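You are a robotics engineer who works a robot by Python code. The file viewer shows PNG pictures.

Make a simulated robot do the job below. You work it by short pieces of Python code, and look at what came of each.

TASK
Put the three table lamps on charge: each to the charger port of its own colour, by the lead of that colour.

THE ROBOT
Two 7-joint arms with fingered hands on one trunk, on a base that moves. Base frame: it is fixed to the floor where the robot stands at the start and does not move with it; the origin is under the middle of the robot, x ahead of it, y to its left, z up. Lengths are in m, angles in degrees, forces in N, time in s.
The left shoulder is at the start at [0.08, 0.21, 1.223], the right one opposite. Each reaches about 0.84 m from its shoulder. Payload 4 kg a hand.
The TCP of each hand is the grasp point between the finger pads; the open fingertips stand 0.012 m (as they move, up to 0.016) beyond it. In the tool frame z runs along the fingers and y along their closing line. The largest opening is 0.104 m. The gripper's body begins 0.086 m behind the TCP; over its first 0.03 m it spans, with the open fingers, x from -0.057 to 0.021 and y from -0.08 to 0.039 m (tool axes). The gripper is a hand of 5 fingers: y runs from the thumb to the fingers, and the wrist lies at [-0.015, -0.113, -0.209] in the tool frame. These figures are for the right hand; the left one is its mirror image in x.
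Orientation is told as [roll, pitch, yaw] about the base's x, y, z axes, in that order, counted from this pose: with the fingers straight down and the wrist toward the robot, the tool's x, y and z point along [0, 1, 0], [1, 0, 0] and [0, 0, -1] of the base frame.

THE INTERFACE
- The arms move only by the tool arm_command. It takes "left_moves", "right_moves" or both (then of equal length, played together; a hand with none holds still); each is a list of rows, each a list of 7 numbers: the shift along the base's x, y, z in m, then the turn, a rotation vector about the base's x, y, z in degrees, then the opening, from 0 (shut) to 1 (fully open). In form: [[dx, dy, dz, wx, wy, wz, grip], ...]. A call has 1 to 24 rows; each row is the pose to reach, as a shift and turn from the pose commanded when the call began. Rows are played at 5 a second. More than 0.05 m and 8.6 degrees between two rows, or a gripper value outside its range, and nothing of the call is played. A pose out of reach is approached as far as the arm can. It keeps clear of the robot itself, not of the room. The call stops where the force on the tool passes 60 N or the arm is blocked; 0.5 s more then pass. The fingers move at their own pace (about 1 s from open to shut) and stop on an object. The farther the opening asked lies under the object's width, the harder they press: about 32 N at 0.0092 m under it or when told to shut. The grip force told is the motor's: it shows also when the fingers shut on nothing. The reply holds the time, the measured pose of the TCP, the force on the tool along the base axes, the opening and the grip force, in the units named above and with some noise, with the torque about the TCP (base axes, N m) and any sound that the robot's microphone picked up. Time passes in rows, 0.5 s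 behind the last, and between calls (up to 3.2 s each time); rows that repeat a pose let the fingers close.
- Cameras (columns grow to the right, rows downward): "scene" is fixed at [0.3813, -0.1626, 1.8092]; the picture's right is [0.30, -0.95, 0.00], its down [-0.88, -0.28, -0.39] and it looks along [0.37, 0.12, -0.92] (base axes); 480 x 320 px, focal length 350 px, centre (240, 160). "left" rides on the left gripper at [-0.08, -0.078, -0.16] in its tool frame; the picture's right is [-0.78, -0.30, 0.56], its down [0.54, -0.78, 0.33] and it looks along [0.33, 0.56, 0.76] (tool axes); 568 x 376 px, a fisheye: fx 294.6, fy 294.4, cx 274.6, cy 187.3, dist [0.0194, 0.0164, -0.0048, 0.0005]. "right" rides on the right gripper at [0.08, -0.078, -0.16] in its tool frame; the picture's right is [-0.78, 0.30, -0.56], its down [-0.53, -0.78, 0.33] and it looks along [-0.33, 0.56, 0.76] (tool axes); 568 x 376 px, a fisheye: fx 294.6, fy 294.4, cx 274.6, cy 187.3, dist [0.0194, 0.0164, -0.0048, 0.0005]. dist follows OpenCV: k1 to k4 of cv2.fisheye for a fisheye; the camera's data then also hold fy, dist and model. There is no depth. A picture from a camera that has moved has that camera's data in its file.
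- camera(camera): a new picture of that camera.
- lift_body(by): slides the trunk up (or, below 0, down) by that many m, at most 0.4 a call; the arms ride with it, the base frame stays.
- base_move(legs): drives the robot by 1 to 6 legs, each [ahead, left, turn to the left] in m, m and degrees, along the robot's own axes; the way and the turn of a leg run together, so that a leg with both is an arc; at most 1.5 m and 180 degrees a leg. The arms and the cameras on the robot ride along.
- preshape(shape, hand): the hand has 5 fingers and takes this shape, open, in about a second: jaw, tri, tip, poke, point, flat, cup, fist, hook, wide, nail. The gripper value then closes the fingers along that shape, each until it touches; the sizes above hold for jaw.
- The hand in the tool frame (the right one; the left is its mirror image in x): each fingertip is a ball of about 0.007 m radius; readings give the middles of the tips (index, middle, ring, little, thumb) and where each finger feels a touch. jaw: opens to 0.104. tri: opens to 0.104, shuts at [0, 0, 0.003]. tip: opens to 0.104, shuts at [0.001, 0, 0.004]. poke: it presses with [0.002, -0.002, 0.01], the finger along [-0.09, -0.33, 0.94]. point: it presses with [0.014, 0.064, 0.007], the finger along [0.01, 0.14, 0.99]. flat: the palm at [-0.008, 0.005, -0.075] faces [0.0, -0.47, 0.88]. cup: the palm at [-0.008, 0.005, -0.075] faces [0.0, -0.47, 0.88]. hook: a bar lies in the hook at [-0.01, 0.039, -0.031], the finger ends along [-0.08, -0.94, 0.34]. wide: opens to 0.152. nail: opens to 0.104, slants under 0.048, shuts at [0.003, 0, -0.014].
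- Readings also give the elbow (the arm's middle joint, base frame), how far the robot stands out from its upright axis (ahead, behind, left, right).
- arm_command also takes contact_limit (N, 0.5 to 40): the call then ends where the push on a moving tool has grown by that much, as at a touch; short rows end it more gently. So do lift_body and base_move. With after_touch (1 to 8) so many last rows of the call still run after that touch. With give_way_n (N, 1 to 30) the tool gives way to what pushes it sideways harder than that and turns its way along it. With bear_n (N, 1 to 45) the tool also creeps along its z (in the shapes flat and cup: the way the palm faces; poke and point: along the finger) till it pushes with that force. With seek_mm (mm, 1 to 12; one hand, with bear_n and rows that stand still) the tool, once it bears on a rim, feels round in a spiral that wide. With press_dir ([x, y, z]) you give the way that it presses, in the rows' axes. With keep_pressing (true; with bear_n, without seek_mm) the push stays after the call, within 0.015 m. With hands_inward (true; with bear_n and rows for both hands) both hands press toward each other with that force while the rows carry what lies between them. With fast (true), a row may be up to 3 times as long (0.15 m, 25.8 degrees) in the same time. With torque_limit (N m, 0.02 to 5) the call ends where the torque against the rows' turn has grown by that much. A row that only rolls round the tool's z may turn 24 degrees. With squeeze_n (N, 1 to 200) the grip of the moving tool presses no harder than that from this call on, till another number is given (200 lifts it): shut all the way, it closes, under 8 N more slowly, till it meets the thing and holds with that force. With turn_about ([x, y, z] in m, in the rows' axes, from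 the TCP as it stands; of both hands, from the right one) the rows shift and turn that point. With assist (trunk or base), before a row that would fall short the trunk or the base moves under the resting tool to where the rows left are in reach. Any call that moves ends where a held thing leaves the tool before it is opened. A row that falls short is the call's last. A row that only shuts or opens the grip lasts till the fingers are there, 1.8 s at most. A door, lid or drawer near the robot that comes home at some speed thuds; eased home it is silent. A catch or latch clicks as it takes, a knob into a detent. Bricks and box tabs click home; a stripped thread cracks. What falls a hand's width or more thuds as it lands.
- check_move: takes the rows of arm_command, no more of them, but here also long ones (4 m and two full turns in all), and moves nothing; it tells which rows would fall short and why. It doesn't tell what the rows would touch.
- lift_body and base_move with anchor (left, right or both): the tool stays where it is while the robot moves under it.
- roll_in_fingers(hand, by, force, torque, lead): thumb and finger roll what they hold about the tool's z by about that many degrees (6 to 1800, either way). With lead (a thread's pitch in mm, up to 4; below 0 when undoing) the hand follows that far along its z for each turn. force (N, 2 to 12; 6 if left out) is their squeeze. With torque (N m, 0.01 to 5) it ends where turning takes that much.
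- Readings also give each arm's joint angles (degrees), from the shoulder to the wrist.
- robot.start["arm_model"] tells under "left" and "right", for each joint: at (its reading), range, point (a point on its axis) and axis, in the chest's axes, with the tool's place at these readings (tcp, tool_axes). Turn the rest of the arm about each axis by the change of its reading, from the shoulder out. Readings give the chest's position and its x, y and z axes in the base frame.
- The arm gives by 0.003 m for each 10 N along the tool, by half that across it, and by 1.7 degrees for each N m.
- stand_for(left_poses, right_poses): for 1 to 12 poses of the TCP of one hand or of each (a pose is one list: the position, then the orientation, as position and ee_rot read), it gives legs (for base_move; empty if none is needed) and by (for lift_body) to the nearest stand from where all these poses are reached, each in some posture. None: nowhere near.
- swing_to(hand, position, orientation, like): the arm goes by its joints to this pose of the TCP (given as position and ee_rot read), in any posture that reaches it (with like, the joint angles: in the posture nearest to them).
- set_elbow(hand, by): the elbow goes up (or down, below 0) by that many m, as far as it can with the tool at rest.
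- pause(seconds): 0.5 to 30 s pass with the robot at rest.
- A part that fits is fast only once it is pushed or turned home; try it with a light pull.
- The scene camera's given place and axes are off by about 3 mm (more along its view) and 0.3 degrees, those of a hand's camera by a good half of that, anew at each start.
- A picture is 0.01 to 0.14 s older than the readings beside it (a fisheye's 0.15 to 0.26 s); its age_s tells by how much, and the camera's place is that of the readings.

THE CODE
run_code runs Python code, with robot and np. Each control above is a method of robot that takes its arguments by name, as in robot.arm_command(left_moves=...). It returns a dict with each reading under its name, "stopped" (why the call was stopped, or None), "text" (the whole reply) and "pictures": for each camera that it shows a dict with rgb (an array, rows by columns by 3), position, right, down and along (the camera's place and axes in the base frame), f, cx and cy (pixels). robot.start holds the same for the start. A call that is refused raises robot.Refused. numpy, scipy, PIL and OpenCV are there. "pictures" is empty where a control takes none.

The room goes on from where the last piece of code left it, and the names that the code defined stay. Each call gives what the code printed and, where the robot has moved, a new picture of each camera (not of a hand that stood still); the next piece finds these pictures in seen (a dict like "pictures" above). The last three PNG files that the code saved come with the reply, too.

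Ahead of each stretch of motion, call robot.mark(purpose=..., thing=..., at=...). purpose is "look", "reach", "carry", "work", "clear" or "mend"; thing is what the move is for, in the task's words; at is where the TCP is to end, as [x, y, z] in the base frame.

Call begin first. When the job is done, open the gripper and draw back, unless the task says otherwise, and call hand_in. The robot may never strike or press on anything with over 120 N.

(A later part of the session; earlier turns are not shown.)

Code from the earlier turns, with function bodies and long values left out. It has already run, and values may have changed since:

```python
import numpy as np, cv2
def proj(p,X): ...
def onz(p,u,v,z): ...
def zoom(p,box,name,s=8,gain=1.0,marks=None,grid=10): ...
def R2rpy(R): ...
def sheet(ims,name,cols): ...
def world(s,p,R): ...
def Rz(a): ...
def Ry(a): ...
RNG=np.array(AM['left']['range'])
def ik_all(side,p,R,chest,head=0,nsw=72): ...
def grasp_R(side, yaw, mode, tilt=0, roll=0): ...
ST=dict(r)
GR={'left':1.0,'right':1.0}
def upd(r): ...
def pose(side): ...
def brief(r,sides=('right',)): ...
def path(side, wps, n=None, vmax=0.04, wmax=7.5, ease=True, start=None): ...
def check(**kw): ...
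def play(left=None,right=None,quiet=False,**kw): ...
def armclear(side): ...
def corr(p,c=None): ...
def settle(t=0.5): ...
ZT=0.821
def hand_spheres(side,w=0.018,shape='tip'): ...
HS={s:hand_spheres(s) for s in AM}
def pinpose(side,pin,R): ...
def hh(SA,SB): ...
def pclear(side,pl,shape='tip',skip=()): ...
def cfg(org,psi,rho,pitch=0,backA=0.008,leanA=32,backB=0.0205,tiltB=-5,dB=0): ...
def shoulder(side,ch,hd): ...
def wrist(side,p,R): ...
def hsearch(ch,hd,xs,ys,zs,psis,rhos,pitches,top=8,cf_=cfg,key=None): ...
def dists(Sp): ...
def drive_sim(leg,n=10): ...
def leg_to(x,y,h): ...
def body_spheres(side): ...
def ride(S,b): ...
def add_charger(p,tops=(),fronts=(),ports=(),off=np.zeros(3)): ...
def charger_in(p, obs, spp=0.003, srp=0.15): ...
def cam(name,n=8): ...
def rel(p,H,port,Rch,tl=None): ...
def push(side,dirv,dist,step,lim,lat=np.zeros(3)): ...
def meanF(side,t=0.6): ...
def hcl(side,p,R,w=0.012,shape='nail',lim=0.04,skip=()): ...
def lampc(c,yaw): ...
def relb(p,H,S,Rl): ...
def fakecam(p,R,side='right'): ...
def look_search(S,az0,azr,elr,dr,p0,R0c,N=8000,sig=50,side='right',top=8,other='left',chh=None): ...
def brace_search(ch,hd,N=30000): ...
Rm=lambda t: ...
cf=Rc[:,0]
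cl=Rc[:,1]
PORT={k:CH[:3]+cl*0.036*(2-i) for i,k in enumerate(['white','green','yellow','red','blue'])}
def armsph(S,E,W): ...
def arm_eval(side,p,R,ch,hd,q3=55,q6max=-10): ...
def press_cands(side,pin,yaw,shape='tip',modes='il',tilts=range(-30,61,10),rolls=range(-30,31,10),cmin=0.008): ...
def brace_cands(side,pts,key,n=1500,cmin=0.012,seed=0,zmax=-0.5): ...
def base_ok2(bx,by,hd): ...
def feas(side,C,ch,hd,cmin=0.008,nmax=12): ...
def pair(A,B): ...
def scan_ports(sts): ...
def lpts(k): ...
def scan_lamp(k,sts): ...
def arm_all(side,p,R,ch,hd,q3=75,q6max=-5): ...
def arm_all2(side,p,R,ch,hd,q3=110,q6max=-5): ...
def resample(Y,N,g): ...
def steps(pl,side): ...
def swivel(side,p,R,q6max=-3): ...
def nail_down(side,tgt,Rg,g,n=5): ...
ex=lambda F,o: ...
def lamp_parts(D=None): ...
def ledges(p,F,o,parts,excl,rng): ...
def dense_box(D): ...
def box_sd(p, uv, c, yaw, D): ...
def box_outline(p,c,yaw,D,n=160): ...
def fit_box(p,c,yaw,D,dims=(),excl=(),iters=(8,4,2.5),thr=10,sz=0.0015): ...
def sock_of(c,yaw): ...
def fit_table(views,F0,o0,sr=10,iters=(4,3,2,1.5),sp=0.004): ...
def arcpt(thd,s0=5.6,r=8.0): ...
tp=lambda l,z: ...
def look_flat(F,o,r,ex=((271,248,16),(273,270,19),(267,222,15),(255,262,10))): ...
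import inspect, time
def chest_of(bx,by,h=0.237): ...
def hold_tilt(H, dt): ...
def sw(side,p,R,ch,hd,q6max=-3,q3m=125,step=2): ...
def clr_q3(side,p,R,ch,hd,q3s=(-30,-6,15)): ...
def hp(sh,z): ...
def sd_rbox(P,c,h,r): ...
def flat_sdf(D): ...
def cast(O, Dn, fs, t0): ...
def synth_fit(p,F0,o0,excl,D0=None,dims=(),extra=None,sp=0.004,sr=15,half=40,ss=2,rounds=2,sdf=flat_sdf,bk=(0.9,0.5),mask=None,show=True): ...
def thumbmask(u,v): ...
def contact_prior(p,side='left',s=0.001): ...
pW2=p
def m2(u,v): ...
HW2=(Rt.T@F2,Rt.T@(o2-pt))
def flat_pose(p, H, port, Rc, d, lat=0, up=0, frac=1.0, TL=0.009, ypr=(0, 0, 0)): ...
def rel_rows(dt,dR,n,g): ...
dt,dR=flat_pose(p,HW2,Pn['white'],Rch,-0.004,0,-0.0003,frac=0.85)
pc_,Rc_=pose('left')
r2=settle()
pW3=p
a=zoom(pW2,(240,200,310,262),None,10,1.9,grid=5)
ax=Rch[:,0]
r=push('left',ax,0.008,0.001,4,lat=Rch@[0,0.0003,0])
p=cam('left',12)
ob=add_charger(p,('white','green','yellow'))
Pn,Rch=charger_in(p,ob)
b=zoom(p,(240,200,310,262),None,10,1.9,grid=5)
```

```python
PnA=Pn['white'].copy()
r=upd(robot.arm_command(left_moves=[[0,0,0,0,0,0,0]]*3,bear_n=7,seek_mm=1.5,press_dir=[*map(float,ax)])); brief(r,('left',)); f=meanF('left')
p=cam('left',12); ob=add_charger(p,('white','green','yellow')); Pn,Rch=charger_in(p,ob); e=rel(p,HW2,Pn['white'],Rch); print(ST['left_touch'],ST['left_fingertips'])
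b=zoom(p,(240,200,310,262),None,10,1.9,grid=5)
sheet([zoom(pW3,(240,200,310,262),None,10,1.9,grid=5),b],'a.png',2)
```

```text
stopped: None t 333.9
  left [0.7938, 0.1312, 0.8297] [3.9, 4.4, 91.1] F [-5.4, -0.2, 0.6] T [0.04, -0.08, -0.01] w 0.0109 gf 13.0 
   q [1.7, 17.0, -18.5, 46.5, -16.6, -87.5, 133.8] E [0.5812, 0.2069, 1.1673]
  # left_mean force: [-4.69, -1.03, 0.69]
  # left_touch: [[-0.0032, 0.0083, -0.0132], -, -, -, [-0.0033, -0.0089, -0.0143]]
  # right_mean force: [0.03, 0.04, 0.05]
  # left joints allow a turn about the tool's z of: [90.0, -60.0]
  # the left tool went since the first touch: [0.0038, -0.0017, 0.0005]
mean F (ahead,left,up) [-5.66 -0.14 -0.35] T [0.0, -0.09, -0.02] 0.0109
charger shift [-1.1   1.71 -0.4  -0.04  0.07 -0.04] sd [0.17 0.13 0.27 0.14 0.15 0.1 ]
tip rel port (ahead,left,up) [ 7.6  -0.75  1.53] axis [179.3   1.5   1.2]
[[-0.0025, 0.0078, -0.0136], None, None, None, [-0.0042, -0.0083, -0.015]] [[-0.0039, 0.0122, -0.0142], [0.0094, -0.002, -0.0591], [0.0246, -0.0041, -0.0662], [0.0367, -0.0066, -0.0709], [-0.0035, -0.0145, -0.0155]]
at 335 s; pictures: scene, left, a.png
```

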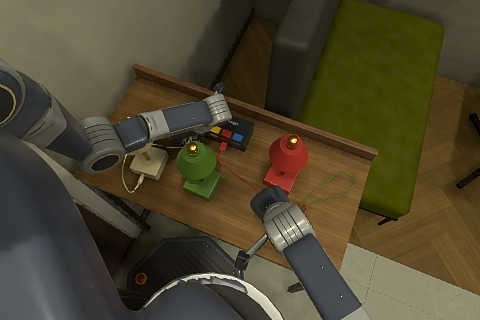

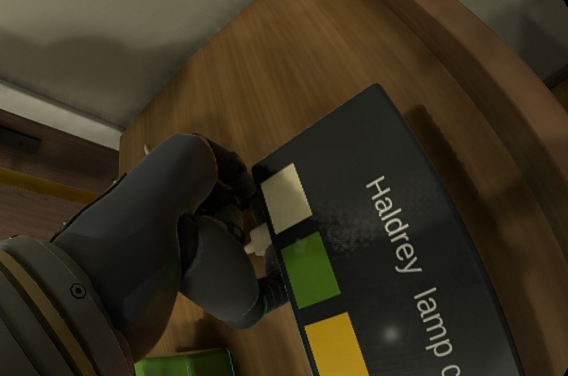

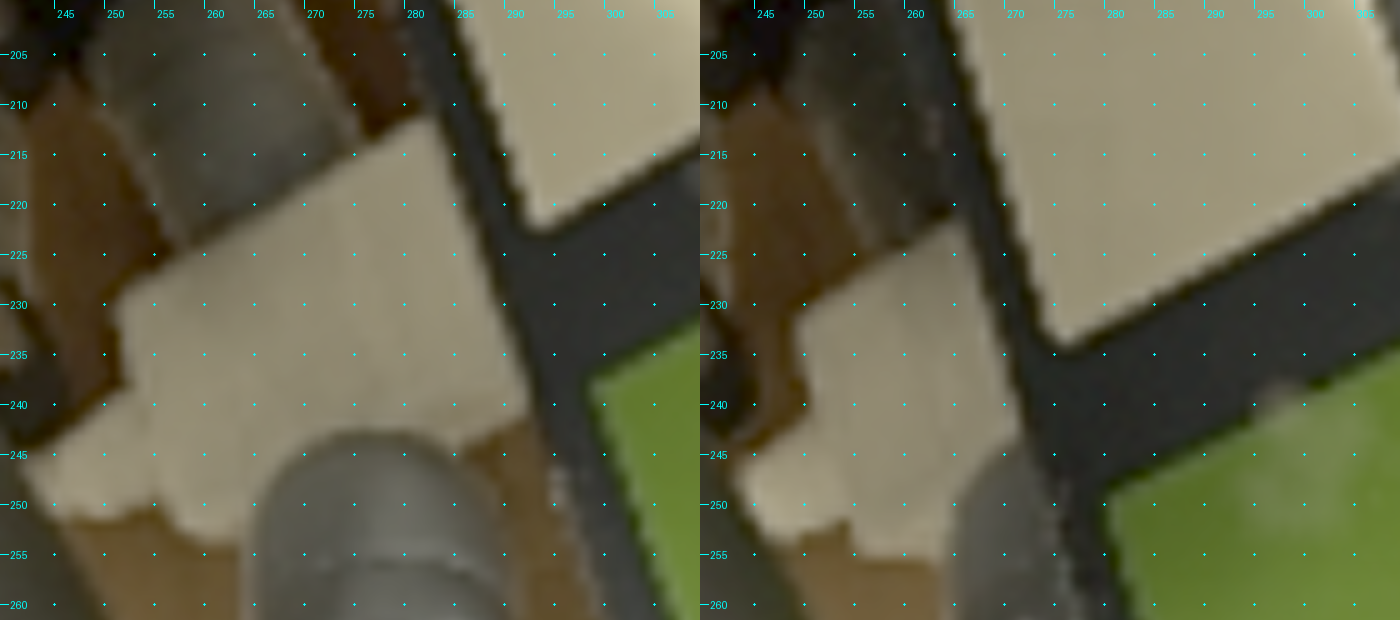

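```python
ch=np.array(ST['chest position']); hd=ST['robot x, y, heading'][2]
pts=[PORT['yellow']+cf*a+cl*l+[0,0,0.0322] for a in (0.02,0.04,0.06,0.08) for l in (-0.085,-0.07,-0.05,-0.03,-0.01,0.01)]
pts=np.array(pts)
SL=np.r_[body_spheres('left')[:20],world(hand_spheres('left',0.015,'nail'),*pose('left'))]
t0=time.time(); C=brace_cands('right',pts,'charger',n=8000,zmax=-0.2); print(len(C))
C=[c for c in C if hh(c[3],SL)[0]>0.012]; print(len(C))
out=[]
for c in C:
    if np.linalg.norm(wrist('right',c[1],c[2])-shoulder('right',ch,hd))>0.58: continue
    Q,E,SW=ik_all('right',c[1],c[2],ch,hd,nsw=36)
    if len(Q)==0: continue
    lim=np.minimum(Q-RNG[:,0],RNG[:,1]-Q).min(1); m=np.where((Q[:,5]<-5)&(Q[:,1]>-8)&(lim>8))[0]
    for i in m:
        A=armsph(shoulder('right',ch,hd),E[i],wrist('right',c[1],c[2])); ca=min(min(v.min() for v in dists(A).values()),hh(A,SL)[0])
        out.append((min(ca,c[0],hh(c[3],SL)[0]),c,Q[i],E[i]))
out.sort(key=lambda x:-x[0]); print(time.time()-t0,len(out)); seen_=set()
for s,c,Q,E in out:
    if id(c) in seen_: continue
    seen_.add(id(c)); print(int(s*1000),((c[4]-PORT['yellow'])@Rch*1000).round(0),c[1].round(3),R2rpy(c[2]).round(0),Q.round(0),E.round(2))
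    if len(seen_)>14: break
```

```text
1890
243
17.50161385536194 638
23 [ 20. -70.  32.] [ 0.826 -0.015  0.888] [ 59.  23. -46.] [-70.  20.  63.  44.  50. -15.  10.] [ 0.39 -0.07  1.17]
22 [ 60. -85.  32.] [ 0.866 -0.032  0.89 ] [ 26.  30. -56.] [-45.  39.  38.  29. -20. -42.  68.] [ 0.5  -0.08  1.22]
22 [ 40. -70.  32.] [ 0.846 -0.016  0.887] [ 67.  15. -43.] [-55.  22.  50.  28. 119. -21. -63.] [ 0.42 -0.09  1.18]
22 [ 20. -70.  32.] [ 0.826 -0.015  0.888] [ 54.  17. -47.] [-76.  21.  67.  46.  35. -10.  18.] [ 0.38 -0.06  1.18]
21 [ 20. -85.  32.] [ 0.825 -0.029  0.89 ] [ 51.  37. -72.] [-80.  23.  69.  51. -18. -21.  99.] [ 0.38 -0.05  1.18]
21 [ 20. -70.  32.] [ 0.826 -0.015  0.885] [ 65.   1. -39.] [-59.  20.  54.  27. 133. -30. -89.] [ 0.4  -0.09  1.17]
20 [ 40. -70.  32.] [ 0.846 -0.016  0.887] [ 69.  15. -39.] [-48.  23.  44.  24. 115. -25. -59.] [ 0.43 -0.1   1.18]
19 [ 20. -85.  32.] [ 0.825 -0.029  0.891] [ 33.  42. -82.] [-65.  27.  54.  50. -17. -43.  98.] [ 0.42 -0.06  1.19]
19 [ 20. -85.  32.] [ 0.825 -0.03   0.887] [ 55. -10. -37.] [ -66.   19.   61.   33.  136.  -26. -105.] [ 0.39 -0.08  1.17]
19 [ 20. -85.  32.] [ 0.825 -0.027  0.89 ] [-30. -22.  43.] [ -78.   20.   70.   46.   93.  -20. -156.] [ 0.38 -0.06  1.17]
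17 [ 80. -70.  32.] [ 0.886 -0.019  0.891] [ 36.  41. -70.] [-45.  39.  38.  26. -13. -34.  85.] [ 0.49 -0.08  1.22]
17 [ 60. -85.  32.] [ 0.867 -0.032  0.89 ] [ 20.  28. -57.] [-44.  43.  38.  24. -30. -45.  72.] [ 0.51 -0.08  1.23]
17 [ 80. -70.  32.] [ 0.887 -0.019  0.891] [ 33.  38. -67.] [-44.  40.  38.  24. -17. -36.  83.] [ 0.5  -0.08  1.22]
16 [ 80. -85.  32.] [ 0.886 -0.034  0.891] [ 32.  37. -67.] [-42.  40.  36.  25. -16. -37.  81.] [ 0.5  -0.09  1.22]
15 [ 40. -85.  32.] [ 0.845 -0.028  0.888] [-55. -14.  61.] [-67.  22.  61.  34. 119. -29. 150.] [ 0.4  -0.07  1.18]
at 335 s; pictures: none, as the robot has not moved
```

```python
pr=cam('right',24); prA=pr
a=zoom(pr,(135,150,325,330),None,6,1.5,grid=20); a.save('a.png')
ps=cam('scene',24); zoom(ps,(100,100,370,260),None,5,1.4,grid=20).save('b.png')
```

```text
at 335 s; pictures: a.png, b.png
```

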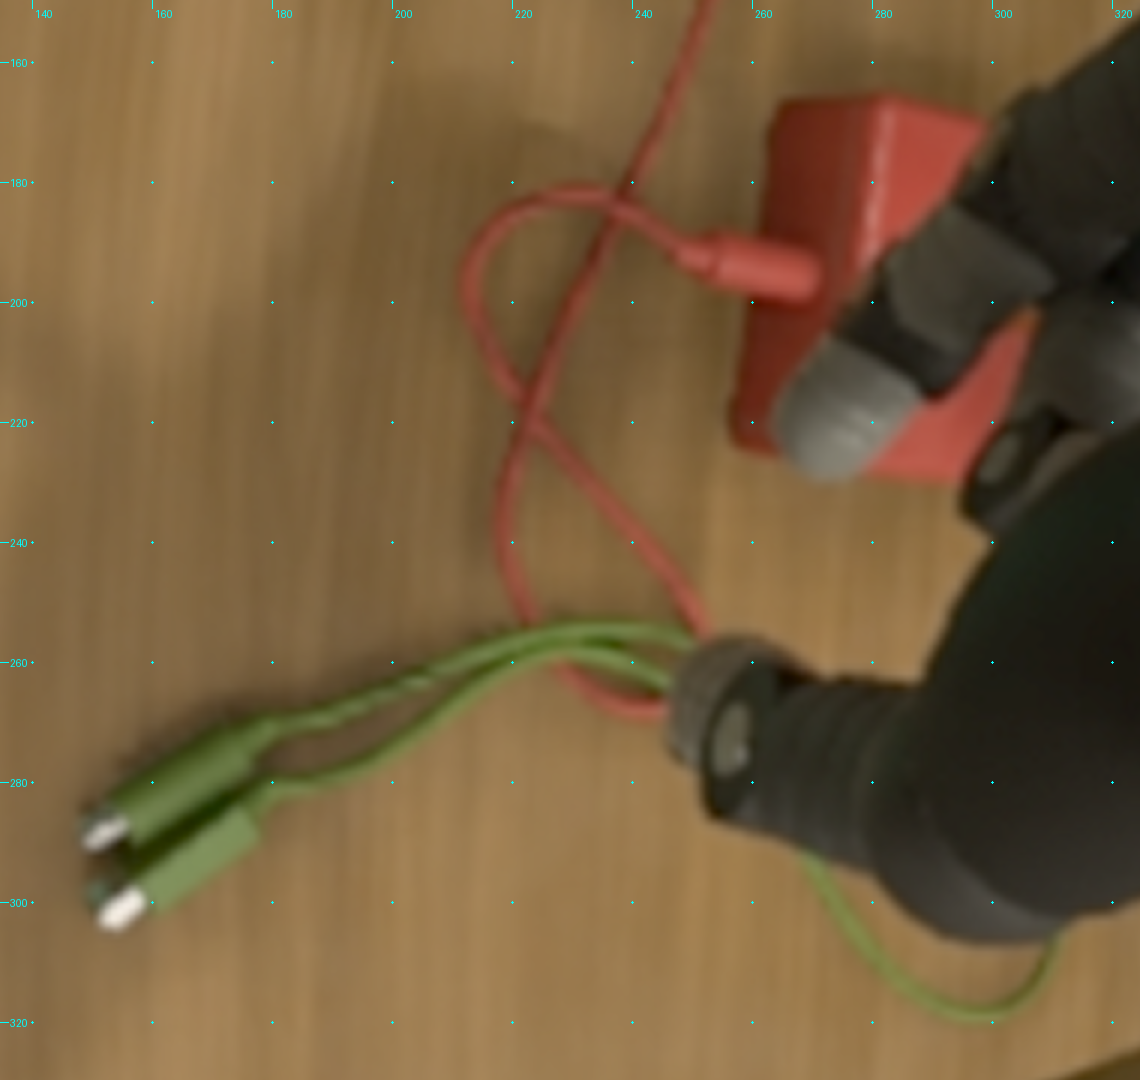

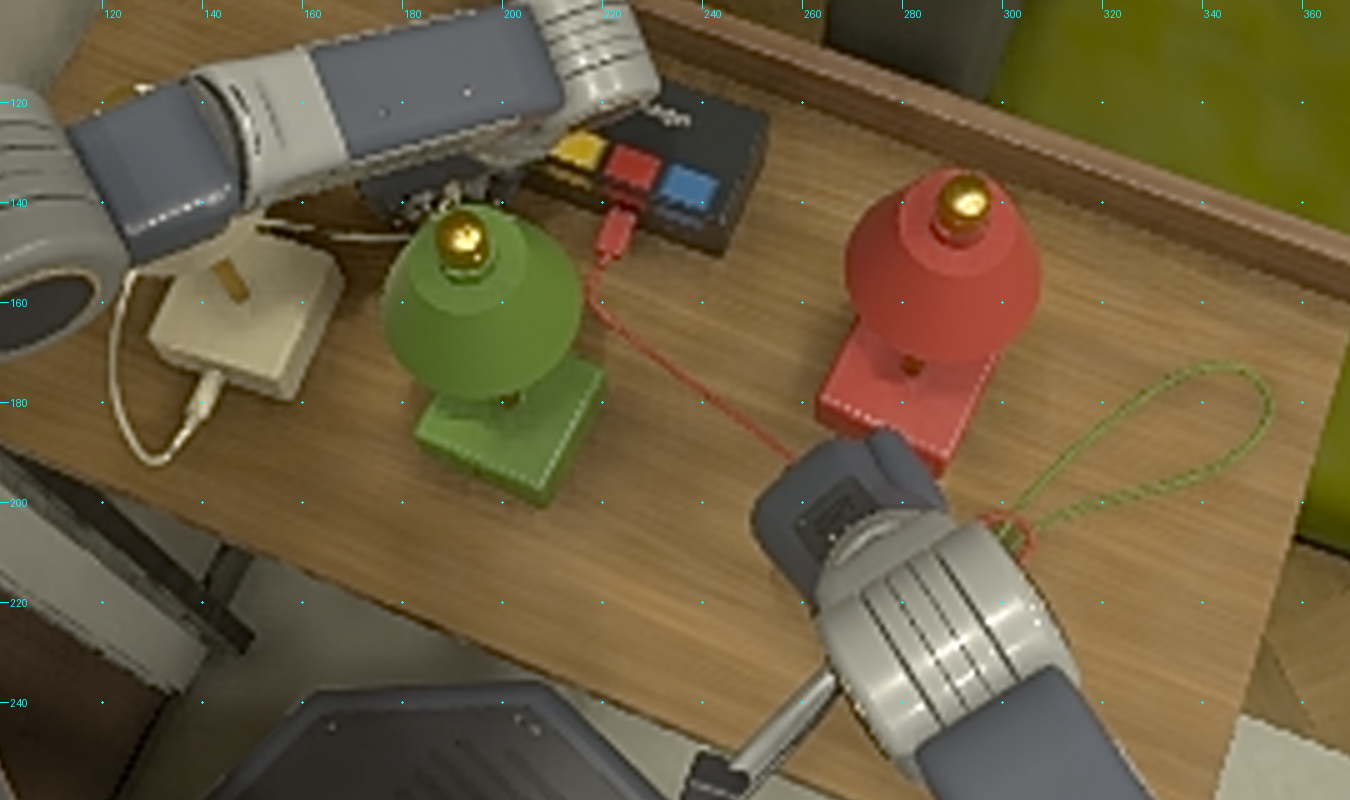

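```python
pc=corr(prA)
for nm,uv,z in (('bar tip',(149,290.5),0.0058),('bar front',(156.5,285.5),0.008),('bar rear',(177,273),0.006),('flat blade top',(152,302.5),0.014),('flat front top',(160,298.5),0.0164),('flat rear top',(176.5,286),0.0164),('loop',(235,258),0.005)):
    print(nm,onz(pc,*uv,ZT+z).round(4))
```

```text
bar tip [ 0.5535 -0.2688  0.8268]
bar front [ 0.5624 -0.2633  0.829 ]
bar rear [ 0.5897 -0.2525  0.827 ]
flat blade top [ 0.5534 -0.2807  0.835 ]
flat front top [ 0.5628 -0.2765  0.8374]
flat rear top [ 0.5841 -0.2647  0.8374]
loop [ 0.6731 -0.2452  0.826 ]
at 335 s; pictures: none, as the robot has not moved
```

```python
t0=time.time()
hsearch(ch,hd,(0.5,0.54,0.58),(-0.2,-0.15,-0.1),(0.92,0.97),(-50,-30,-10),(40,48,56),(-10,0),top=12)
print(time.time()-t0)
oG=np.array([0.561,-0.277,0.832]); yG=209
for lean in (-20,-32,-40):
    Rg=grasp_R('right',yG,'i',lean); pg=pinpose('right',oG-Rz(yG)[:,0]*0.007,Rg); print(lean,pg.round(3),R2rpy(Rg).round(0),hcl('right',pg,Rg,0.03,'tip'),sw('right',pg,Rg,ch,hd,q3m=147))
```

```text
63 (0.5, -0.2, 0.92, -50, 40, -10) hc 76 mc 61 [-76. -33.  48.  96.  35. -85. 119.] [ 0.21 -0.28  1.21] 20 [-54.   9.  -8.  72.   9. -69. 121.] [0.52 0.2  1.16] 9
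63 (0.5, -0.2, 0.92, -50, 48, -10) hc 80 mc 61 [-57. -28.  44.  95.  34. -84. 102.] [ 0.2  -0.22  1.2 ] 20 [-70.  13.   5.  71.  -1. -76. 126.] [0.51 0.18 1.16] 11
63 (0.5, -0.2, 0.92, -50, 56, -10) hc 79 mc 61 [-38. -24.  40.  93.  33. -85.  84.] [ 0.2  -0.17  1.19] 20 [-70.  17.   0.  67.  -6. -81. 133.] [0.51 0.16 1.17] 13
63 (0.5, -0.2, 0.92, -50, 56, 0) hc 80 mc 61 [-75. -34.  56.  85.  56. -82.  96.] [ 0.21 -0.28  1.22] 18 [-37.  29. -50.  60.  24. -85. 141.] [0.59 0.12 1.19] 18
63 (0.5, -0.15, 0.92, -50, 40, -10) hc 77 mc 61 [-71. -29.  38.  99.  30. -85. 126.] [ 0.22 -0.26  1.2 ] 19 [ 50. -34. -69.  82. -19. -66.  83.] [0.35 0.17 1.21] 1
63 (0.5, -0.15, 0.92, -50, 48, -10) hc 80 mc 61 [-40. -25.  26.  99.  25. -85. 104.] [ 0.19 -0.18  1.2 ] 18 [-28.   4. -41.  81.   2. -76. 130.] [0.53 0.23 1.16] 3
63 (0.5, -0.15, 0.92, -50, 48, 0) hc 83 mc 61 [-77. -31.  48.  92.  47. -84. 113.] [ 0.22 -0.27  1.21] 21 [-50.   9. -13.  76.   9. -85. 124.] [0.52 0.2  1.16] 9
63 (0.5, -0.15, 0.92, -50, 56, -10) hc 81 mc 61 [-17. -24.  17.  97.  26. -84.  86.] [ 0.2  -0.13  1.19] 19 [-69.   7.  -1.  78.  -6. -83. 133.] [0.51 0.21 1.16] 6
63 (0.5, -0.15, 0.97, -50, 48, -10) hc 114 mc 61 [-62. -33.  37. 109.  35. -87. 117.] [ 0.19 -0.25  1.22] 16 [-40.   4. -27.  90.   2. -86. 129.] [0.52 0.23 1.16] 3
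63 (0.5, -0.1, 0.92, -50, 40, -10) hc 77 mc 61 [-74. -27.  31. 100.  27. -84. 136.] [ 0.23 -0.26  1.2 ] 18 [-51. -10.  -7.  90.   7. -69. 116.] [0.5  0.3  1.17] 14
63 (0.5, -0.1, 0.92, -50, 48, -10) hc 81 mc 61 [-12. -24.  -1. 101.  14. -85. 103.] [ 0.2  -0.12  1.19] 17 [-56.  -6.  -9.  90.  -1. -75. 126.] [0.51 0.28 1.16] 12
63 (0.5, -0.1, 0.92, -50, 56, -10) hc 82 mc 61 [ -7. -27.   2. 100.  20. -81.  91.] [ 0.19 -0.1   1.2 ] 16 [-59.  -2. -12.  87.  -7. -83. 134.] [0.51 0.26 1.16] 5
8.887315273284912
-20 [ 0.566 -0.274  0.836] [-20.   0. 119.] {'table': 3} -124:174/3 -116:174/5 -109:174/6 -100:174/6 -92:174/6 -82:174/6 -71:174/4 -59:174/3 74:174/6 84:174/9 94:174/12 102:174/14 110:174/17 118:174/18 126:174/19 133:174/13 140:174/6
-32 [ 0.566 -0.274  0.835] [-32.   0. 119.] {'table': 3} -143:160/3 0:160/3 18:160/6 36:160/9 52:160/12 65:160/15 76:160/19 87:160/20 96:160/22 105:160/24 113:160/26 120:160/26 128:160/18 136:160/10 143:160/3
-40 [ 0.565 -0.275  0.835] [-40.   0. 119.] {'table': 3} -138:147/7 -131:147/12 -123:147/10 -115:147/8 -106:147/6 -98:147/5 -88:147/5 -78:147/5 -67:147/5 -54:147/6 -40:147/7 -25:147/9 -8:147/11 9:147/14 26:147/16 41:147/17 55:147/17 67:147/18 79:147/18 89:147/20 98:147/21 107:147/23 115:147/26 123:147/23 131:147/15 139:147/7
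at 335 s; pictures: none, as the robot has not moved
```

```python
def hs2(ch,hd,xs,ys,zs,psis,rhos,top=10,pitch=-10):
  res=[]
  for x in xs:
   for y in ys:
    for z in zs:
      for psi in psis:
        for rho in rhos:
            A,B,F=cfg([x,y,z],psi,rho,pitch); SA,SB=world(HS['right'],*A),world(HS['left'],*B)
            hc=min(v.min() for v in dists(np.r_[SA,SB]).values())
            if hc<0.02: continue
            o=[]
            for s,P in (('right',A),('left',B)):
                if np.linalg.norm(wrist(s,*P)-shoulder(s,ch,hd))>0.58: break
                Q,E,_=ik_all(s,*P,ch,hd,nsw=36); lim=np.minimum(Q-RNG[:,0],RNG[:,1]-Q).min(1) if len(Q) else []
                if not len(Q): break
                m=(Q[:,5]<-10)&(np.abs(Q[:,2])<90)&(Q[:,1]>-5)&(lim>8)&(Q[:,6]>-20)
                if not m.any(): break
                i=np.where(m)[0]; j=i[np.abs(Q[i,2]).argmin()]; A_=armsph(shoulder(s,ch,hd),E[j],wrist(s,*P)); o.append((Q[j],E[j],A_,m.sum(),lim[j],min(v.min() for v in dists(A_).values())))
            if len(o)<2: continue
            mc=min(hh(o[0][2],o[1][2])[0],hh(o[0][2],SB)[0],hh(SA,o[1][2])[0])
            res.append((min(o[0][4],o[1][4],20)+min(mc,0.05)*300+min(hc,0.04,o[0][5],o[1][5])*500+min(o[0][3],o[1][3],8),(x,y,z,psi,rho),hc,mc,o))
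  res.sort(key=lambda r:-r[0])
  for r in res[:top]: print('%.0f'%r[0],r[1],'hc %.0f mc %.0f'%(r[2]*1000,r[3]*1000),*[(a[0].round().tolist(),a[1].round(2).tolist(),int(a[3]),int(a[5]*1000)) for a in r[4]])
for h in (0.237,0.14):
    print('h',h); hs2(chest_of(0.353,0.071,h),-25,(0.54,0.57,0.6),(-0.2,-0.16,-0.12),(0.92,0.97),(-50,-35,-20),(48,56),top=6)
for h in (0.237,0.14):
    print('proven h',h); hs2(chest_of(0.25,-0.12,h),0,(0.535,),(-0.215,),(0.925,),(-10,),(48,))
```

```text
h 0.237
61 (0.6, -0.2, 0.92, -35, 56) hc 75 mc 50 ([41.0, 5.0, -39.0, 77.0, 18.0, -95.0, 71.0], [0.33, -0.17, 1.16], 6, 158) ([-64.0, 19.0, 11.0, 64.0, -10.0, -81.0, 133.0], [0.51, 0.15, 1.17], 11, 106)
59 (0.6, -0.2, 0.92, -35, 48) hc 61 mc 55 ([7.0, 4.0, -6.0, 79.0, 9.0, -97.0, 77.0], [0.34, -0.15, 1.16], 6, 138) ([-55.0, 14.0, 3.0, 68.0, -1.0, -75.0, 129.0], [0.52, 0.17, 1.16], 9, 86)
58 (0.6, -0.16, 0.92, -35, 56) hc 68 mc 55 ([-24.0, 1.0, 24.0, 80.0, 16.0, -94.0, 75.0], [0.32, -0.14, 1.16], 3, 137) ([-64.0, 11.0, 11.0, 73.0, -8.0, -82.0, 132.0], [0.51, 0.19, 1.16], 7, 99)
58 (0.6, -0.16, 0.92, -35, 48) hc 53 mc 55 ([-70.0, 3.0, 68.0, 82.0, 6.0, -96.0, 81.0], [0.33, -0.13, 1.16], 4, 120) ([-48.0, 7.0, -4.0, 77.0, 0.0, -76.0, 128.0], [0.52, 0.21, 1.16], 5, 78)
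57 (0.6, -0.2, 0.92, -50, 48) hc 55 mc 55 ([72.0, 1.0, -71.0, 82.0, 13.0, -94.0, 91.0], [0.32, -0.15, 1.16], 2, 154) ([-46.0, 15.0, -4.0, 67.0, 3.0, -75.0, 111.0], [0.53, 0.17, 1.17], 11, 72)
57 (0.6, -0.2, 0.92, -50, 56) hc 59 mc 55 ([80.0, -3.0, -69.0, 82.0, 14.0, -93.0, 78.0], [0.32, -0.13, 1.16], 2, 176) ([-58.0, 18.0, 6.0, 65.0, -7.0, -79.0, 116.0], [0.52, 0.15, 1.17], 12, 94)
h 0.14
46 (0.6, -0.2, 0.92, -20, 56) hc 68 mc 55 ([61.0, 26.0, -79.0, 89.0, 43.0, -106.0, 81.0], [0.32, -0.28, 1.09], 2, 138) ([-59.0, 23.0, 0.0, 78.0, -7.0, -101.0, 150.0], [0.52, 0.13, 1.08], 6, 75)
46 (0.6, -0.2, 0.92, -35, 56) hc 75 mc 55 ([72.0, 19.0, -81.0, 94.0, 38.0, -106.0, 90.0], [0.3, -0.24, 1.08], 2, 158) ([-54.0, 21.0, -4.0, 80.0, -5.0, -99.0, 134.0], [0.53, 0.14, 1.08], 8, 66)
46 (0.6, -0.2, 0.92, -20, 48) hc 53 mc 55 ([59.0, 31.0, -86.0, 92.0, 43.0, -105.0, 93.0], [0.33, -0.31, 1.11], 1, 121) ([-51.0, 17.0, -6.0, 84.0, -1.0, -94.0, 149.0], [0.53, 0.16, 1.07], 5, 64)
46 (0.6, -0.16, 0.92, -35, 56) hc 68 mc 55 ([76.0, 15.0, -89.0, 98.0, 35.0, -105.0, 94.0], [0.3, -0.22, 1.07], 1, 137) ([-46.0, 14.0, -12.0, 89.0, -4.0, -101.0, 134.0], [0.53, 0.18, 1.07], 7, 64)
45 (0.6, -0.2, 0.92, -35, 48) hc 61 mc 55 ([67.0, 24.0, -85.0, 95.0, 38.0, -106.0, 101.0], [0.31, -0.27, 1.09], 1, 138) ([-42.0, 17.0, -14.0, 85.0, 3.0, -93.0, 132.0], [0.54, 0.17, 1.07], 9, 50)
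44 (0.6, -0.16, 0.92, -35, 48) hc 53 mc 55 ([66.0, 20.0, -89.0, 98.0, 35.0, -107.0, 106.0], [0.31, -0.26, 1.08], 1, 120) ([-67.0, 10.0, 18.0, 93.0, -3.0, -95.0, 125.0], [0.5, 0.2, 1.06], 6, 65)
proven h 0.237
proven h 0.14
at 335 s; pictures: none, as the robot has not moved
```

```python
np.set_printoptions(linewidth=200)
for lean in (-32,-40):
    Rg=grasp_R('right',yG,'i',lean); pg=pinpose('right',oG-Rz(yG)[:,0]*0.007,Rg)
    Q,E,_=ik_all('right',pg,Rg,ch,hd,nsw=24); m=(Q[:,5]<0)&(Q[:,1]>0); print(lean,np.linalg.norm(wrist('right',pg,Rg)-shoulder('right',ch,hd))); print(np.c_[Q[m].round(0),E[m].round(2)])
Q,E,_=ik_all('right',*pose('right'),ch,hd,nsw=24); m=(Q[:,5]<0)&(Q[:,1]>0); print(np.c_[Q[m].round(0),E[m].round(2)])
```

```text
-32 0.553190202546758
[[  39.     19.    -20.     39.     40.    -92.    171.      0.36   -0.22    1.17]
 [  23.     18.      9.     39.     26.    -95.    167.      0.39   -0.21    1.17]
 [   9.     20.     37.     39.     11.    -97.    163.      0.41   -0.19    1.17]
 [   0.     24.     59.     39.     -4.    -97.    158.      0.44   -0.18    1.18]
 [  -4.     28.     77.     39.    -19.    -96.    153.      0.47   -0.18    1.19]
 [  -5.     33.     92.     39.    -33.    -94.    148.      0.5    -0.19    1.21]
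 [  -4.     38.    105.     39.    -47.    -91.    145.      0.52   -0.2     1.23]
 [  -1.     43.    117.     39.    -62.    -87.    142.      0.53   -0.22    1.25]
 [   3.     47.    129.     39.    -76.    -82.    140.      0.54   -0.24    1.26]
 [   8.     51.    140.     39.    -90.    -77.    139.      0.54   -0.27    1.28]
 [  47.     52.   -144.     39.    158.    -60.    166.      0.4    -0.39    1.29]
 [  52.     49.   -133.     39.    142.    -62.    171.      0.37   -0.38    1.27]]
-40 0.5642847500664236
[[  54.     23.    -48.     33.     62.    -88.    165.      0.34   -0.26    1.18]
 [  45.     21.    -25.     33.     48.    -92.    162.      0.36   -0.24    1.17]
 [  32.     20.      0.     33.     33.    -95.    159.      0.38   -0.22    1.17]
 [  20.     21.     26.     33.     18.    -96.    155.      0.4    -0.21    1.17]
 [  11.     23.     49.     33.      3.    -97.    151.      0.43   -0.2     1.18]
 [   6.     27.     68.     33.    -11.    -97.    147.      0.45   -0.2     1.19]
 [   4.     31.     84.     33.    -26.    -96.    143.      0.48   -0.21    1.2 ]
 [   4.     35.     98.     33.    -41.    -93.    139.      0.5    -0.22    1.22]
 [   6.     40.    111.     33.    -55.    -90.    137.      0.51   -0.24    1.23]
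 [   9.     43.    124.     33.    -70.    -86.    135.      0.52   -0.26    1.25]
 [  13.     47.    135.     33.    -84.    -82.    134.      0.52   -0.28    1.26]
 [  17.     49.    147.     33.    -99.    -78.    134.      0.52   -0.3     1.28]
 [  53.     47.   -135.     33.    151.    -67.    158.      0.37   -0.38    1.26]
 [  56.     43.   -123.     33.    136.    -69.    162.      0.35   -0.36    1.25]
 [  59.     39.   -111.     33.    120.    -72.    164.      0.34   -0.35    1.23]
 [  61.     35.    -98.     33.    105.    -76.    166.      0.33   -0.33    1.22]
 [  61.     31.    -84.     33.     91.    -80.    167.      0.32   -0.3     1.2 ]
 [  59.     27.    -67.     33.     76.    -85.    166.      0.33   -0.28    1.19]]
[[-103.     40.    130.    112.     -4.    -81.   -120.      0.36    0.05    1.24]
 [ -91.     50.    130.    112.    -10.    -80.   -132.      0.41    0.07    1.28]
 [ -81.     59.    133.    112.    -16.    -77.   -144.      0.47    0.08    1.32]
 [ -72.     68.    137.    112.    -21.    -73.   -157.      0.52    0.06    1.36]
 [ -62.     76.    142.    112.    -25.    -68.   -169.      0.56    0.03    1.4 ]
 [  42.     78.   -143.    112.     18.    -34.     31.      0.44   -0.43    1.41]
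 [  52.     70.   -138.    112.     25.    -38.     11.      0.38   -0.43    1.37]
 [  62.     61.   -133.    112.     30.    -44.     -5.      0.33   -0.42    1.33]
 [  72.     52.   -131.    112.     31.    -50.    -20.      0.29   -0.39    1.29]
 [  83.     43.   -130.    112.     31.    -57.    -33.      0.25   -0.35    1.25]
 [  96.     33.   -132.    112.     29.    -63.    -46.      0.23   -0.29    1.22]]
at 335 s; pictures: none, as the robot has not moved
```

```python
Rg=grasp_R('right',yG,'i',-32); pg=pinpose('right',oG-Rz(yG)[:,0]*0.007,Rg)
for bx,by in ((0.25,-0.12),(0.22,-0.16),(0.21,-0.22),(0.18,-0.16),(0.17,-0.24)):
    for hd_ in (-15,0,10):
        c=chest_of(bx,by); Q,E,_=ik_all('right',pg,Rg,c,hd_,nsw=18)
        if not len(Q): print(bx,by,hd_,'none'); continue
        m=(Q[:,5]<0)&(Q[:,1]>-5)&(Q[:,6]<0)&(np.abs(Q[:,2])<125); i=np.argsort(Q[m][:,2])
        print(bx,by,hd_,'d %.3f'%np.linalg.norm(wrist('right',pg,Rg)-shoulder('right',c,hd_)),[(int(q[2]),int(q[4]),int(q[6])) for q in Q[m][i]])
for st in ((0.22,-0.16,0),(0.21,-0.22,0),(0.21,-0.22,-15)):
    print(st); hs2(chest_of(*st[:2]),st[2],(0.53,0.57),(-0.3,-0.25,-0.2),(0.925,),(-30,-20,-10,0),(48,56),top=4)
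```

```text
0.25 -0.12 -15 d 0.519 [(-120, 121, -162), (-107, 100, -158), (-93, 82, -158), (-71, 65, -160), (-7, 49, -165)]
0.25 -0.12 0 d 0.495 [(-123, 94, -159), (-117, 77, -160), (6, 45, -170)]
0.25 -0.12 10 d 0.484 []
0.22 -0.16 -15 d 0.531 [(-123, 143, -166), (-110, 118, -158), (-94, 97, -154), (-74, 79, -155), (-40, 62, -158), (20, 46, -163), (65, 29, -169)]
0.22 -0.16 0 d 0.502 [(-122, 109, -156), (-113, 90, -154), (-105, 73, -156), (-101, 57, -160), (-78, 42, -167), (101, 42, -167)]
0.22 -0.16 10 d 0.489 []
0.21 -0.22 -15 d 0.535 [(-115, 136, -159), (-100, 111, -151), (-82, 91, -149), (-55, 73, -150), (-9, 57, -154), (42, 41, -159), (74, 25, -166)]
0.21 -0.22 0 d 0.505 [(-115, 101, -148), (-106, 83, -147), (-103, 52, -156), (-96, 67, -150), (76, 52, -156), (98, 38, -163), (107, 23, -172)]
0.21 -0.22 10 d 0.488 []
0.18 -0.16 -15 d 0.554 [(-115, 144, -167), (-98, 120, -160), (-79, 100, -157), (-55, 81, -157), (-23, 63, -159), (14, 45, -164), (48, 28, -169)]
0.18 -0.16 0 d 0.523 [(-123, 134, -164), (-111, 111, -157), (-97, 91, -155), (-77, 74, -156), (-37, 57, -160), (42, 41, -166)]
0.18 -0.16 10 d 0.507 [(-116, 100, -157), (-106, 82, -156), (-94, 66, -159), (-52, 50, -164), (91, 34, -172)]
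0.17 -0.24 -15 d 0.560 [(-119, 163, -168), (-102, 137, -159), (-84, 113, -153), (-62, 93, -151), (-34, 74, -152), (0, 57, -155), (33, 40, -160), (61, 23, -165), (83, 6, -172)]
0.17 -0.24 0 d 0.526 [(-113, 125, -153), (-99, 102, -148), (-81, 83, -147), (-49, 67, -150), (18, 51, -155), (67, 36, -161), (90, 20, -169)]
0.17 -0.24 10 d 0.507 [(-117, 110, -150), (-107, 90, -147), (-96, 74, -148), (-73, 59, -153), (86, 44, -160), (100, 29, -168), (106, 59, -153)]
(0.22, -0.16, 0)
62 (0.57, -0.3, 0.925, -10, 56) hc 80 mc 50 ([29.0, 7.0, -27.0, 76.0, 18.0, -96.0, 72.0], [0.31, -0.39, 1.16], 8, 216) ([-60.0, 20.0, 7.0, 64.0, -9.0, -81.0, 132.0], [0.34, -0.02, 1.17], 12, 209)
62 (0.57, -0.25, 0.925, -10, 56) hc 80 mc 55 ([-17.0, 6.0, 16.0, 76.0, 14.0, -94.0, 76.0], [0.31, -0.36, 1.16], 7, 178) ([-45.0, 12.0, -6.0, 73.0, -5.0, -83.0, 129.0], [0.33, 0.02, 1.16], 8, 196)
61 (0.57, -0.3, 0.925, -20, 56) hc 80 mc 55 ([-36.0, 4.0, 47.0, 79.0, 13.0, -95.0, 74.0], [0.3, -0.35, 1.16], 6, 229) ([-56.0, 19.0, 4.0, 65.0, -7.0, -80.0, 121.0], [0.34, -0.02, 1.17], 12, 200)
61 (0.57, -0.25, 0.925, -20, 48) hc 83 mc 55 ([24.0, 5.0, -35.0, 80.0, 16.0, -94.0, 98.0], [0.3, -0.38, 1.16], 6, 173) ([-54.0, 9.0, 13.0, 76.0, 0.0, -77.0, 108.0], [0.31, 0.02, 1.16], 7, 173)
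(0.21, -0.22, 0)
63 (0.57, -0.3, 0.925, -20, 48) hc 83 mc 55 ([8.0, 7.0, -19.0, 77.0, 15.0, -94.0, 98.0], [0.3, -0.44, 1.16], 8, 208) ([-44.0, 9.0, 4.0, 75.0, 2.0, -77.0, 106.0], [0.31, -0.03, 1.16], 9, 179)
63 (0.57, -0.3, 0.925, -10, 56) hc 80 mc 55 ([-20.0, 8.0, 18.0, 74.0, 14.0, -94.0, 77.0], [0.31, -0.41, 1.16], 8, 216) ([-38.0, 12.0, -13.0, 73.0, -3.0, -83.0, 128.0], [0.32, -0.03, 1.16], 8, 209)
61 (0.57, -0.3, 0.925, -10, 48) hc 83 mc 55 ([0.0, 9.0, -12.0, 74.0, 13.0, -96.0, 89.0], [0.32, -0.43, 1.16], 9, 196) ([-55.0, 9.0, 13.0, 76.0, -1.0, -77.0, 118.0], [0.3, -0.03, 1.16], 7, 191)
61 (0.57, -0.3, 0.925, -30, 48) hc 83 mc 55 ([21.0, 4.0, -32.0, 80.0, 17.0, -91.0, 108.0], [0.29, -0.44, 1.16], 6, 219) ([-37.0, 11.0, -3.0, 74.0, 5.0, -78.0, 95.0], [0.32, -0.03, 1.16], 9, 166)
(0.21, -0.22, -15)
58 (0.57, -0.3, 0.925, 0, 56) hc 80 mc 52 ([-19.0, 23.0, -5.0, 55.0, 17.0, -92.0, 72.0], [0.33, -0.44, 1.18], 13, 201) ([-25.0, 3.0, -15.0, 83.0, -6.0, -85.0, 143.0], [0.34, -0.03, 1.16], 3, 217)
57 (0.57, -0.3, 0.925, -30, 56) hc 80 mc 55 ([-9.0, 12.0, -15.0, 69.0, 23.0, -86.0, 101.0], [0.28, -0.45, 1.16], 10, 242) ([40.0, 4.0, -77.0, 85.0, -1.0, -81.0, 110.0], [0.35, -0.01, 1.16], 2, 191)
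57 (0.57, -0.3, 0.925, -20, 56) hc 80 mc 55 ([-12.0, 16.0, -11.0, 65.0, 22.0, -88.0, 91.0], [0.29, -0.45, 1.17], 11, 229) ([32.0, 3.0, -70.0, 85.0, -3.0, -82.0, 121.0], [0.34, -0.02, 1.16], 2, 200)
57 (0.57, -0.3, 0.925, -10, 48) hc 83 mc 55 ([-25.0, 21.0, -1.0, 61.0, 11.0, -94.0, 87.0], [0.32, -0.43, 1.17], 13, 196) ([17.0, -3.0, -46.0, 87.0, -2.0, -77.0, 120.0], [0.31, -0.02, 1.16], 2, 191)
at 335 s; pictures: none, as the robot has not moved
```

```python
pc_,Rc_=pose('left')
def tl(t,dy=0): return Rz(dy)@Rch@Ry(-t)@Rch.T@Rc_
back=-Rch[:,0]
w=[(pc_+back*0.003+[0,0,0.03],tl(0),0.22),(pc_+back*0.004+[0,-0.005,0.11],tl(3),0.22),([0.785,0.125,1.05],tl(18,-3),0.22),([0.74,0.12,1.14],tl(38,-12),0.22)]
plR=path('left',w,start=(pc_+back*0.0015,Rc_,0.22),vmax=0.035); pclear('left',plR,'nail')
print([clr_q3('left',a[0],a[1],ch,hd,(-35,-18,0)) for a in plR]); check(left=plR)
Q,E,_=ik_all('left',*w[-1][:2],ch,hd,nsw=24); m=(Q[:,5]<0)&(np.abs(Q[:,2])<100); print(np.c_[Q[m].round(0),E[m].round(2)])
```

```text
left 11 11:charger 18:charger 30:white 32:white 37:white 44:white 51:white 58:white 59:white 65:white 72:white
[[26, 23, 18], [32, 27, 22], [39, 34, 30], [49, 47, 44], [64, 64, 62], [84, 84, 84], [99, 101, 104], [124, 123, 121], [145, 139, 135], [138, 125, 116], [126, 111, 103]]
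every row is in reach
left fingertips at the last pose, as now bent (base frame): [[0.741, 0.135, 1.152], [0.704, 0.134, 1.184], [0.687, 0.136, 1.181], [0.674, 0.137, 1.178], [0.734, 0.109, 1.156]]
[[  26.    -21.    -54.    127.    -61.    -98.    120.      0.39    0.24    1.18]
 [ -10.    -12.    -26.    127.    -53.   -110.    128.      0.45    0.28    1.17]
 [  60.    -56.    -61.    127.    -80.    -61.    107.      0.29    0.1     1.3 ]
 [  52.    -45.    -62.    127.    -75.    -74.    111.      0.31    0.15    1.25]
 [  42.    -33.    -61.    127.    -68.    -86.    115.      0.34    0.2     1.21]]
at 335 s; pictures: scene
```

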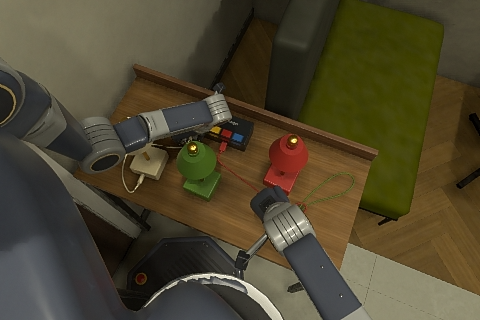

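```python
robot.mark(purpose='clear',thing='white lead, flat plug',at=[0.805,0.125,1.135])
r=upd(robot.arm_command(left_moves=[[*map(float,back*0.0012),0,0,0,0],[*map(float,back*0.0015),0,0,0,0.22],[*map(float,back*0.0015),0,0,0,0.22]])); GR['left']=0.22; brief(r,('left',))
p=cam('left',8); zoom(p,(220,180,320,280),None,7,1.9).save('a.png')
```

```text
stopped: None t 336.2
  left [0.7949, 0.1313, 0.8298] [3.5, 4.1, 91.0] F [0.8, 0.3, 0.5] T [0.0, 0.03, -0.02] w 0.0229 gf 0.0 
   q [1.6, 16.9, -18.5, 46.7, -16.9, -87.6, 134.2] E [0.5812, 0.2069, 1.1673]
  # left joints allow a turn about the tool's z of: [90.0, -60.0]
at 336 s; pictures: scene, left, a.png
```

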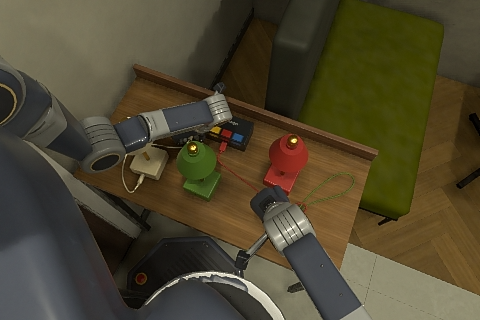

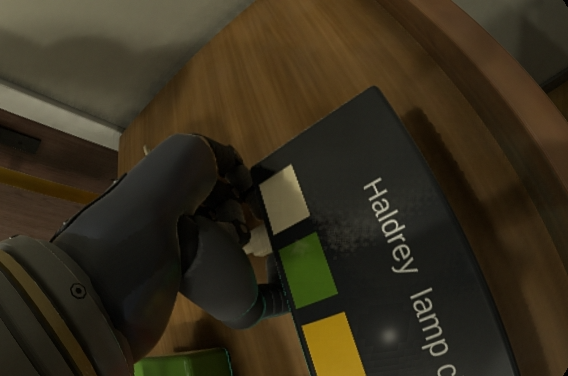

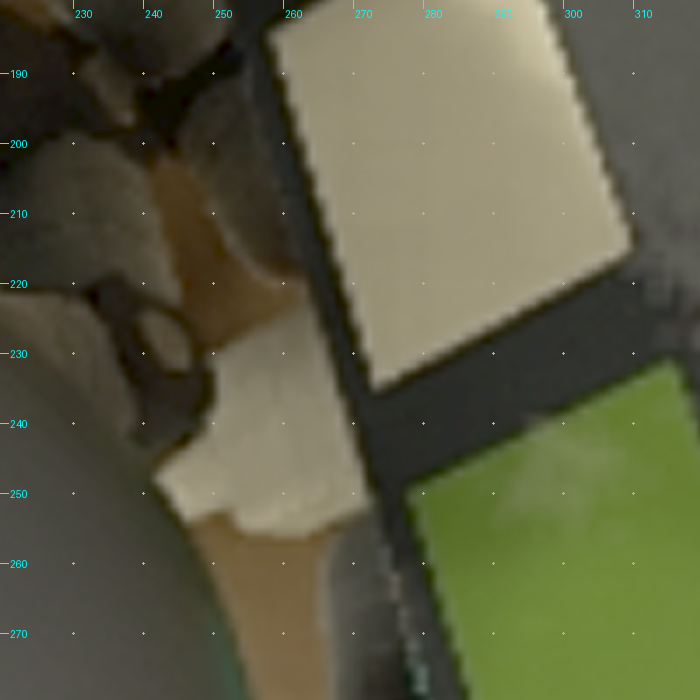

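```python
pc_,Rc_=pose('left')
w=[(pc_+back*0.004+[0,0,0.03],tl(0),0.22),(pc_+back*0.004+[0,-0.005,0.11],tl(3),0.25),([0.795,0.125,1.05],tl(18,-3),0.28),([0.805,0.125,1.135],tl(36,-10),0.28)]
plR=path('left',w,vmax=0.04); pclear('left',plR,'nail')
r=play(left=plR[:2],contact_limit=6,quiet=True); print(r['stopped'],r['left_force'])
if not r['stopped']:
    r=play(left=plR[2:]); armclear('left')
    leg=leg_to(0.21,-0.21,-8); print(leg)
    SR=body_spheres('right'); SLh=body_spheres('left')
    for b in drive_sim(leg,10):
        D=dists(ride(np.r_[SR,SLh],b)); print(b.round(3),round(np.hypot(b[0]-0.53,b[1]+0.36),3),{k:int(v.min()*1000) for k,v in D.items() if v.min()<0.1})
```

```text
left 10 11:charger 21:charger 29:white 34:white 43:white 53:white 64:white 74:white 82:white 90:white
None [-0.1, -0.6, 0.3]
stopped: None t 341.3
  left [0.8046, 0.1267, 1.136] [-32.7, 6.0, 77.6] F [-0.5, -0.2, 0.2] T [-0.01, 0.0, -0.02] w 0.0282 gf 0.0 
   q [-0.5, -3.1, -22.4, 120.1, -46.3, -106.6, 119.8] E [0.4876, 0.2519, 1.1602]
  # left joints allow a turn about the tool's z of: [140.0, -10.0]
left arm {}
left hand {}
[-0.05469090638845187, -0.31223081312171025, 17.0]
[  0.351   0.073 -25.   ] 0.469 {'white': 90, 'red': 83}
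[  0.333   0.047 -23.3  ] 0.452 {'white': 88, 'red': 94}
[  0.316   0.02  -21.6  ] 0.436 {'white': 92, 'green': 86}
[  0.3    -0.007 -19.9  ] 0.421 {'white': 99, 'green': 71}
[  0.284  -0.035 -18.2  ] 0.407 {'green': 59}
[  0.27   -0.063 -16.5  ] 0.395 {'green': 47}
[  0.256  -0.092 -14.8  ] 0.383 {'green': 39}
[  0.243  -0.121 -13.1  ] 0.373 {'green': 30}
[  0.231  -0.15  -11.4  ] 0.365 {'green': 31}
[ 0.22 -0.18 -9.7 ] 0.358 {'green': 42}
[ 0.21 -0.21 -8.  ] 0.353 {'green': 59}
at 341 s; pictures: scene, left
```

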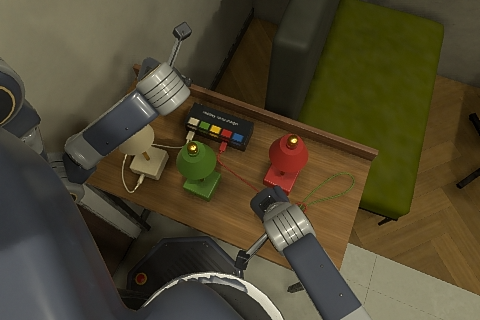

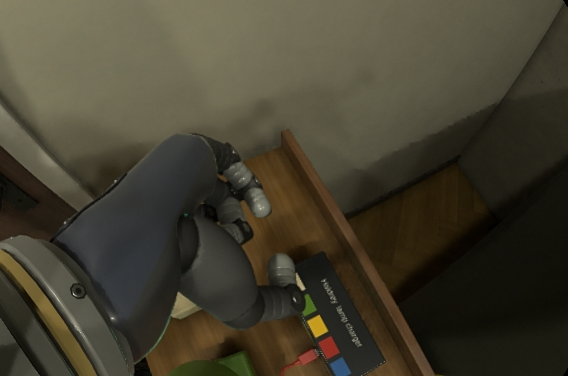

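```python
psB=cam('scene',24); zoom(psB,(100,90,370,260),None,5,1.4,grid=20).save('b.png')
robot.mark(purpose='reach',thing='green lead, flat plug',at=[0.51,-0.385,1.0])
r=upd(robot.preshape(shape='tip',hand='left')); print(r['left_width'],r['left_shape']); GR['left']=1.0
r=upd(robot.base_move(legs=[leg])); brief(r,('left','right')); print(r['robot x, y, heading'],r['chest position']); armclear('left'); armclear('right')
r2=settle(); prB=cam('right',20)
pc=corr(prB); u,v=proj(pc,np.array([0.6,-0.26,0.825]))[0]; print(u,v); zoom(prB,(int(u)-90,int(v)-80,int(u)+90,int(v)+80),None,6,1.5,grid=20).save('a.png')
```

```text
0.0949 tip
stopped: None t 345.2
  left [0.6279, -0.0254, 1.1364] [-32.6, 6.1, 94.3] F [-0.3, 0.0, -0.4] T [0.01, 0.02, 0.0] w 0.0948 gf 0.1 
   q [-0.6, -3.2, -22.4, 120.0, -46.4, -106.6, 119.9] E [0.2842, 0.002, 1.1611]
  right [0.5101, -0.3842, 1.0017] [-15.4, 14.3, 69.3] F [-0.2, -0.1, 0.6] T [0.0, 0.01, 0.01] w 0.0232 gf 0.0 
   q [65.8, 58.0, -132.9, 113.0, 28.8, -46.7, -9.2] E [0.32, -0.6816, 1.3107]
[0.2114, -0.2078, -8.3] [0.2126, -0.2084, 1.4595]
left arm {}
left hand {}
right arm {}
right hand {}
255.67484117470661 143.465033324297
at 352 s; pictures: scene, right, left, b.png, a.png
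```

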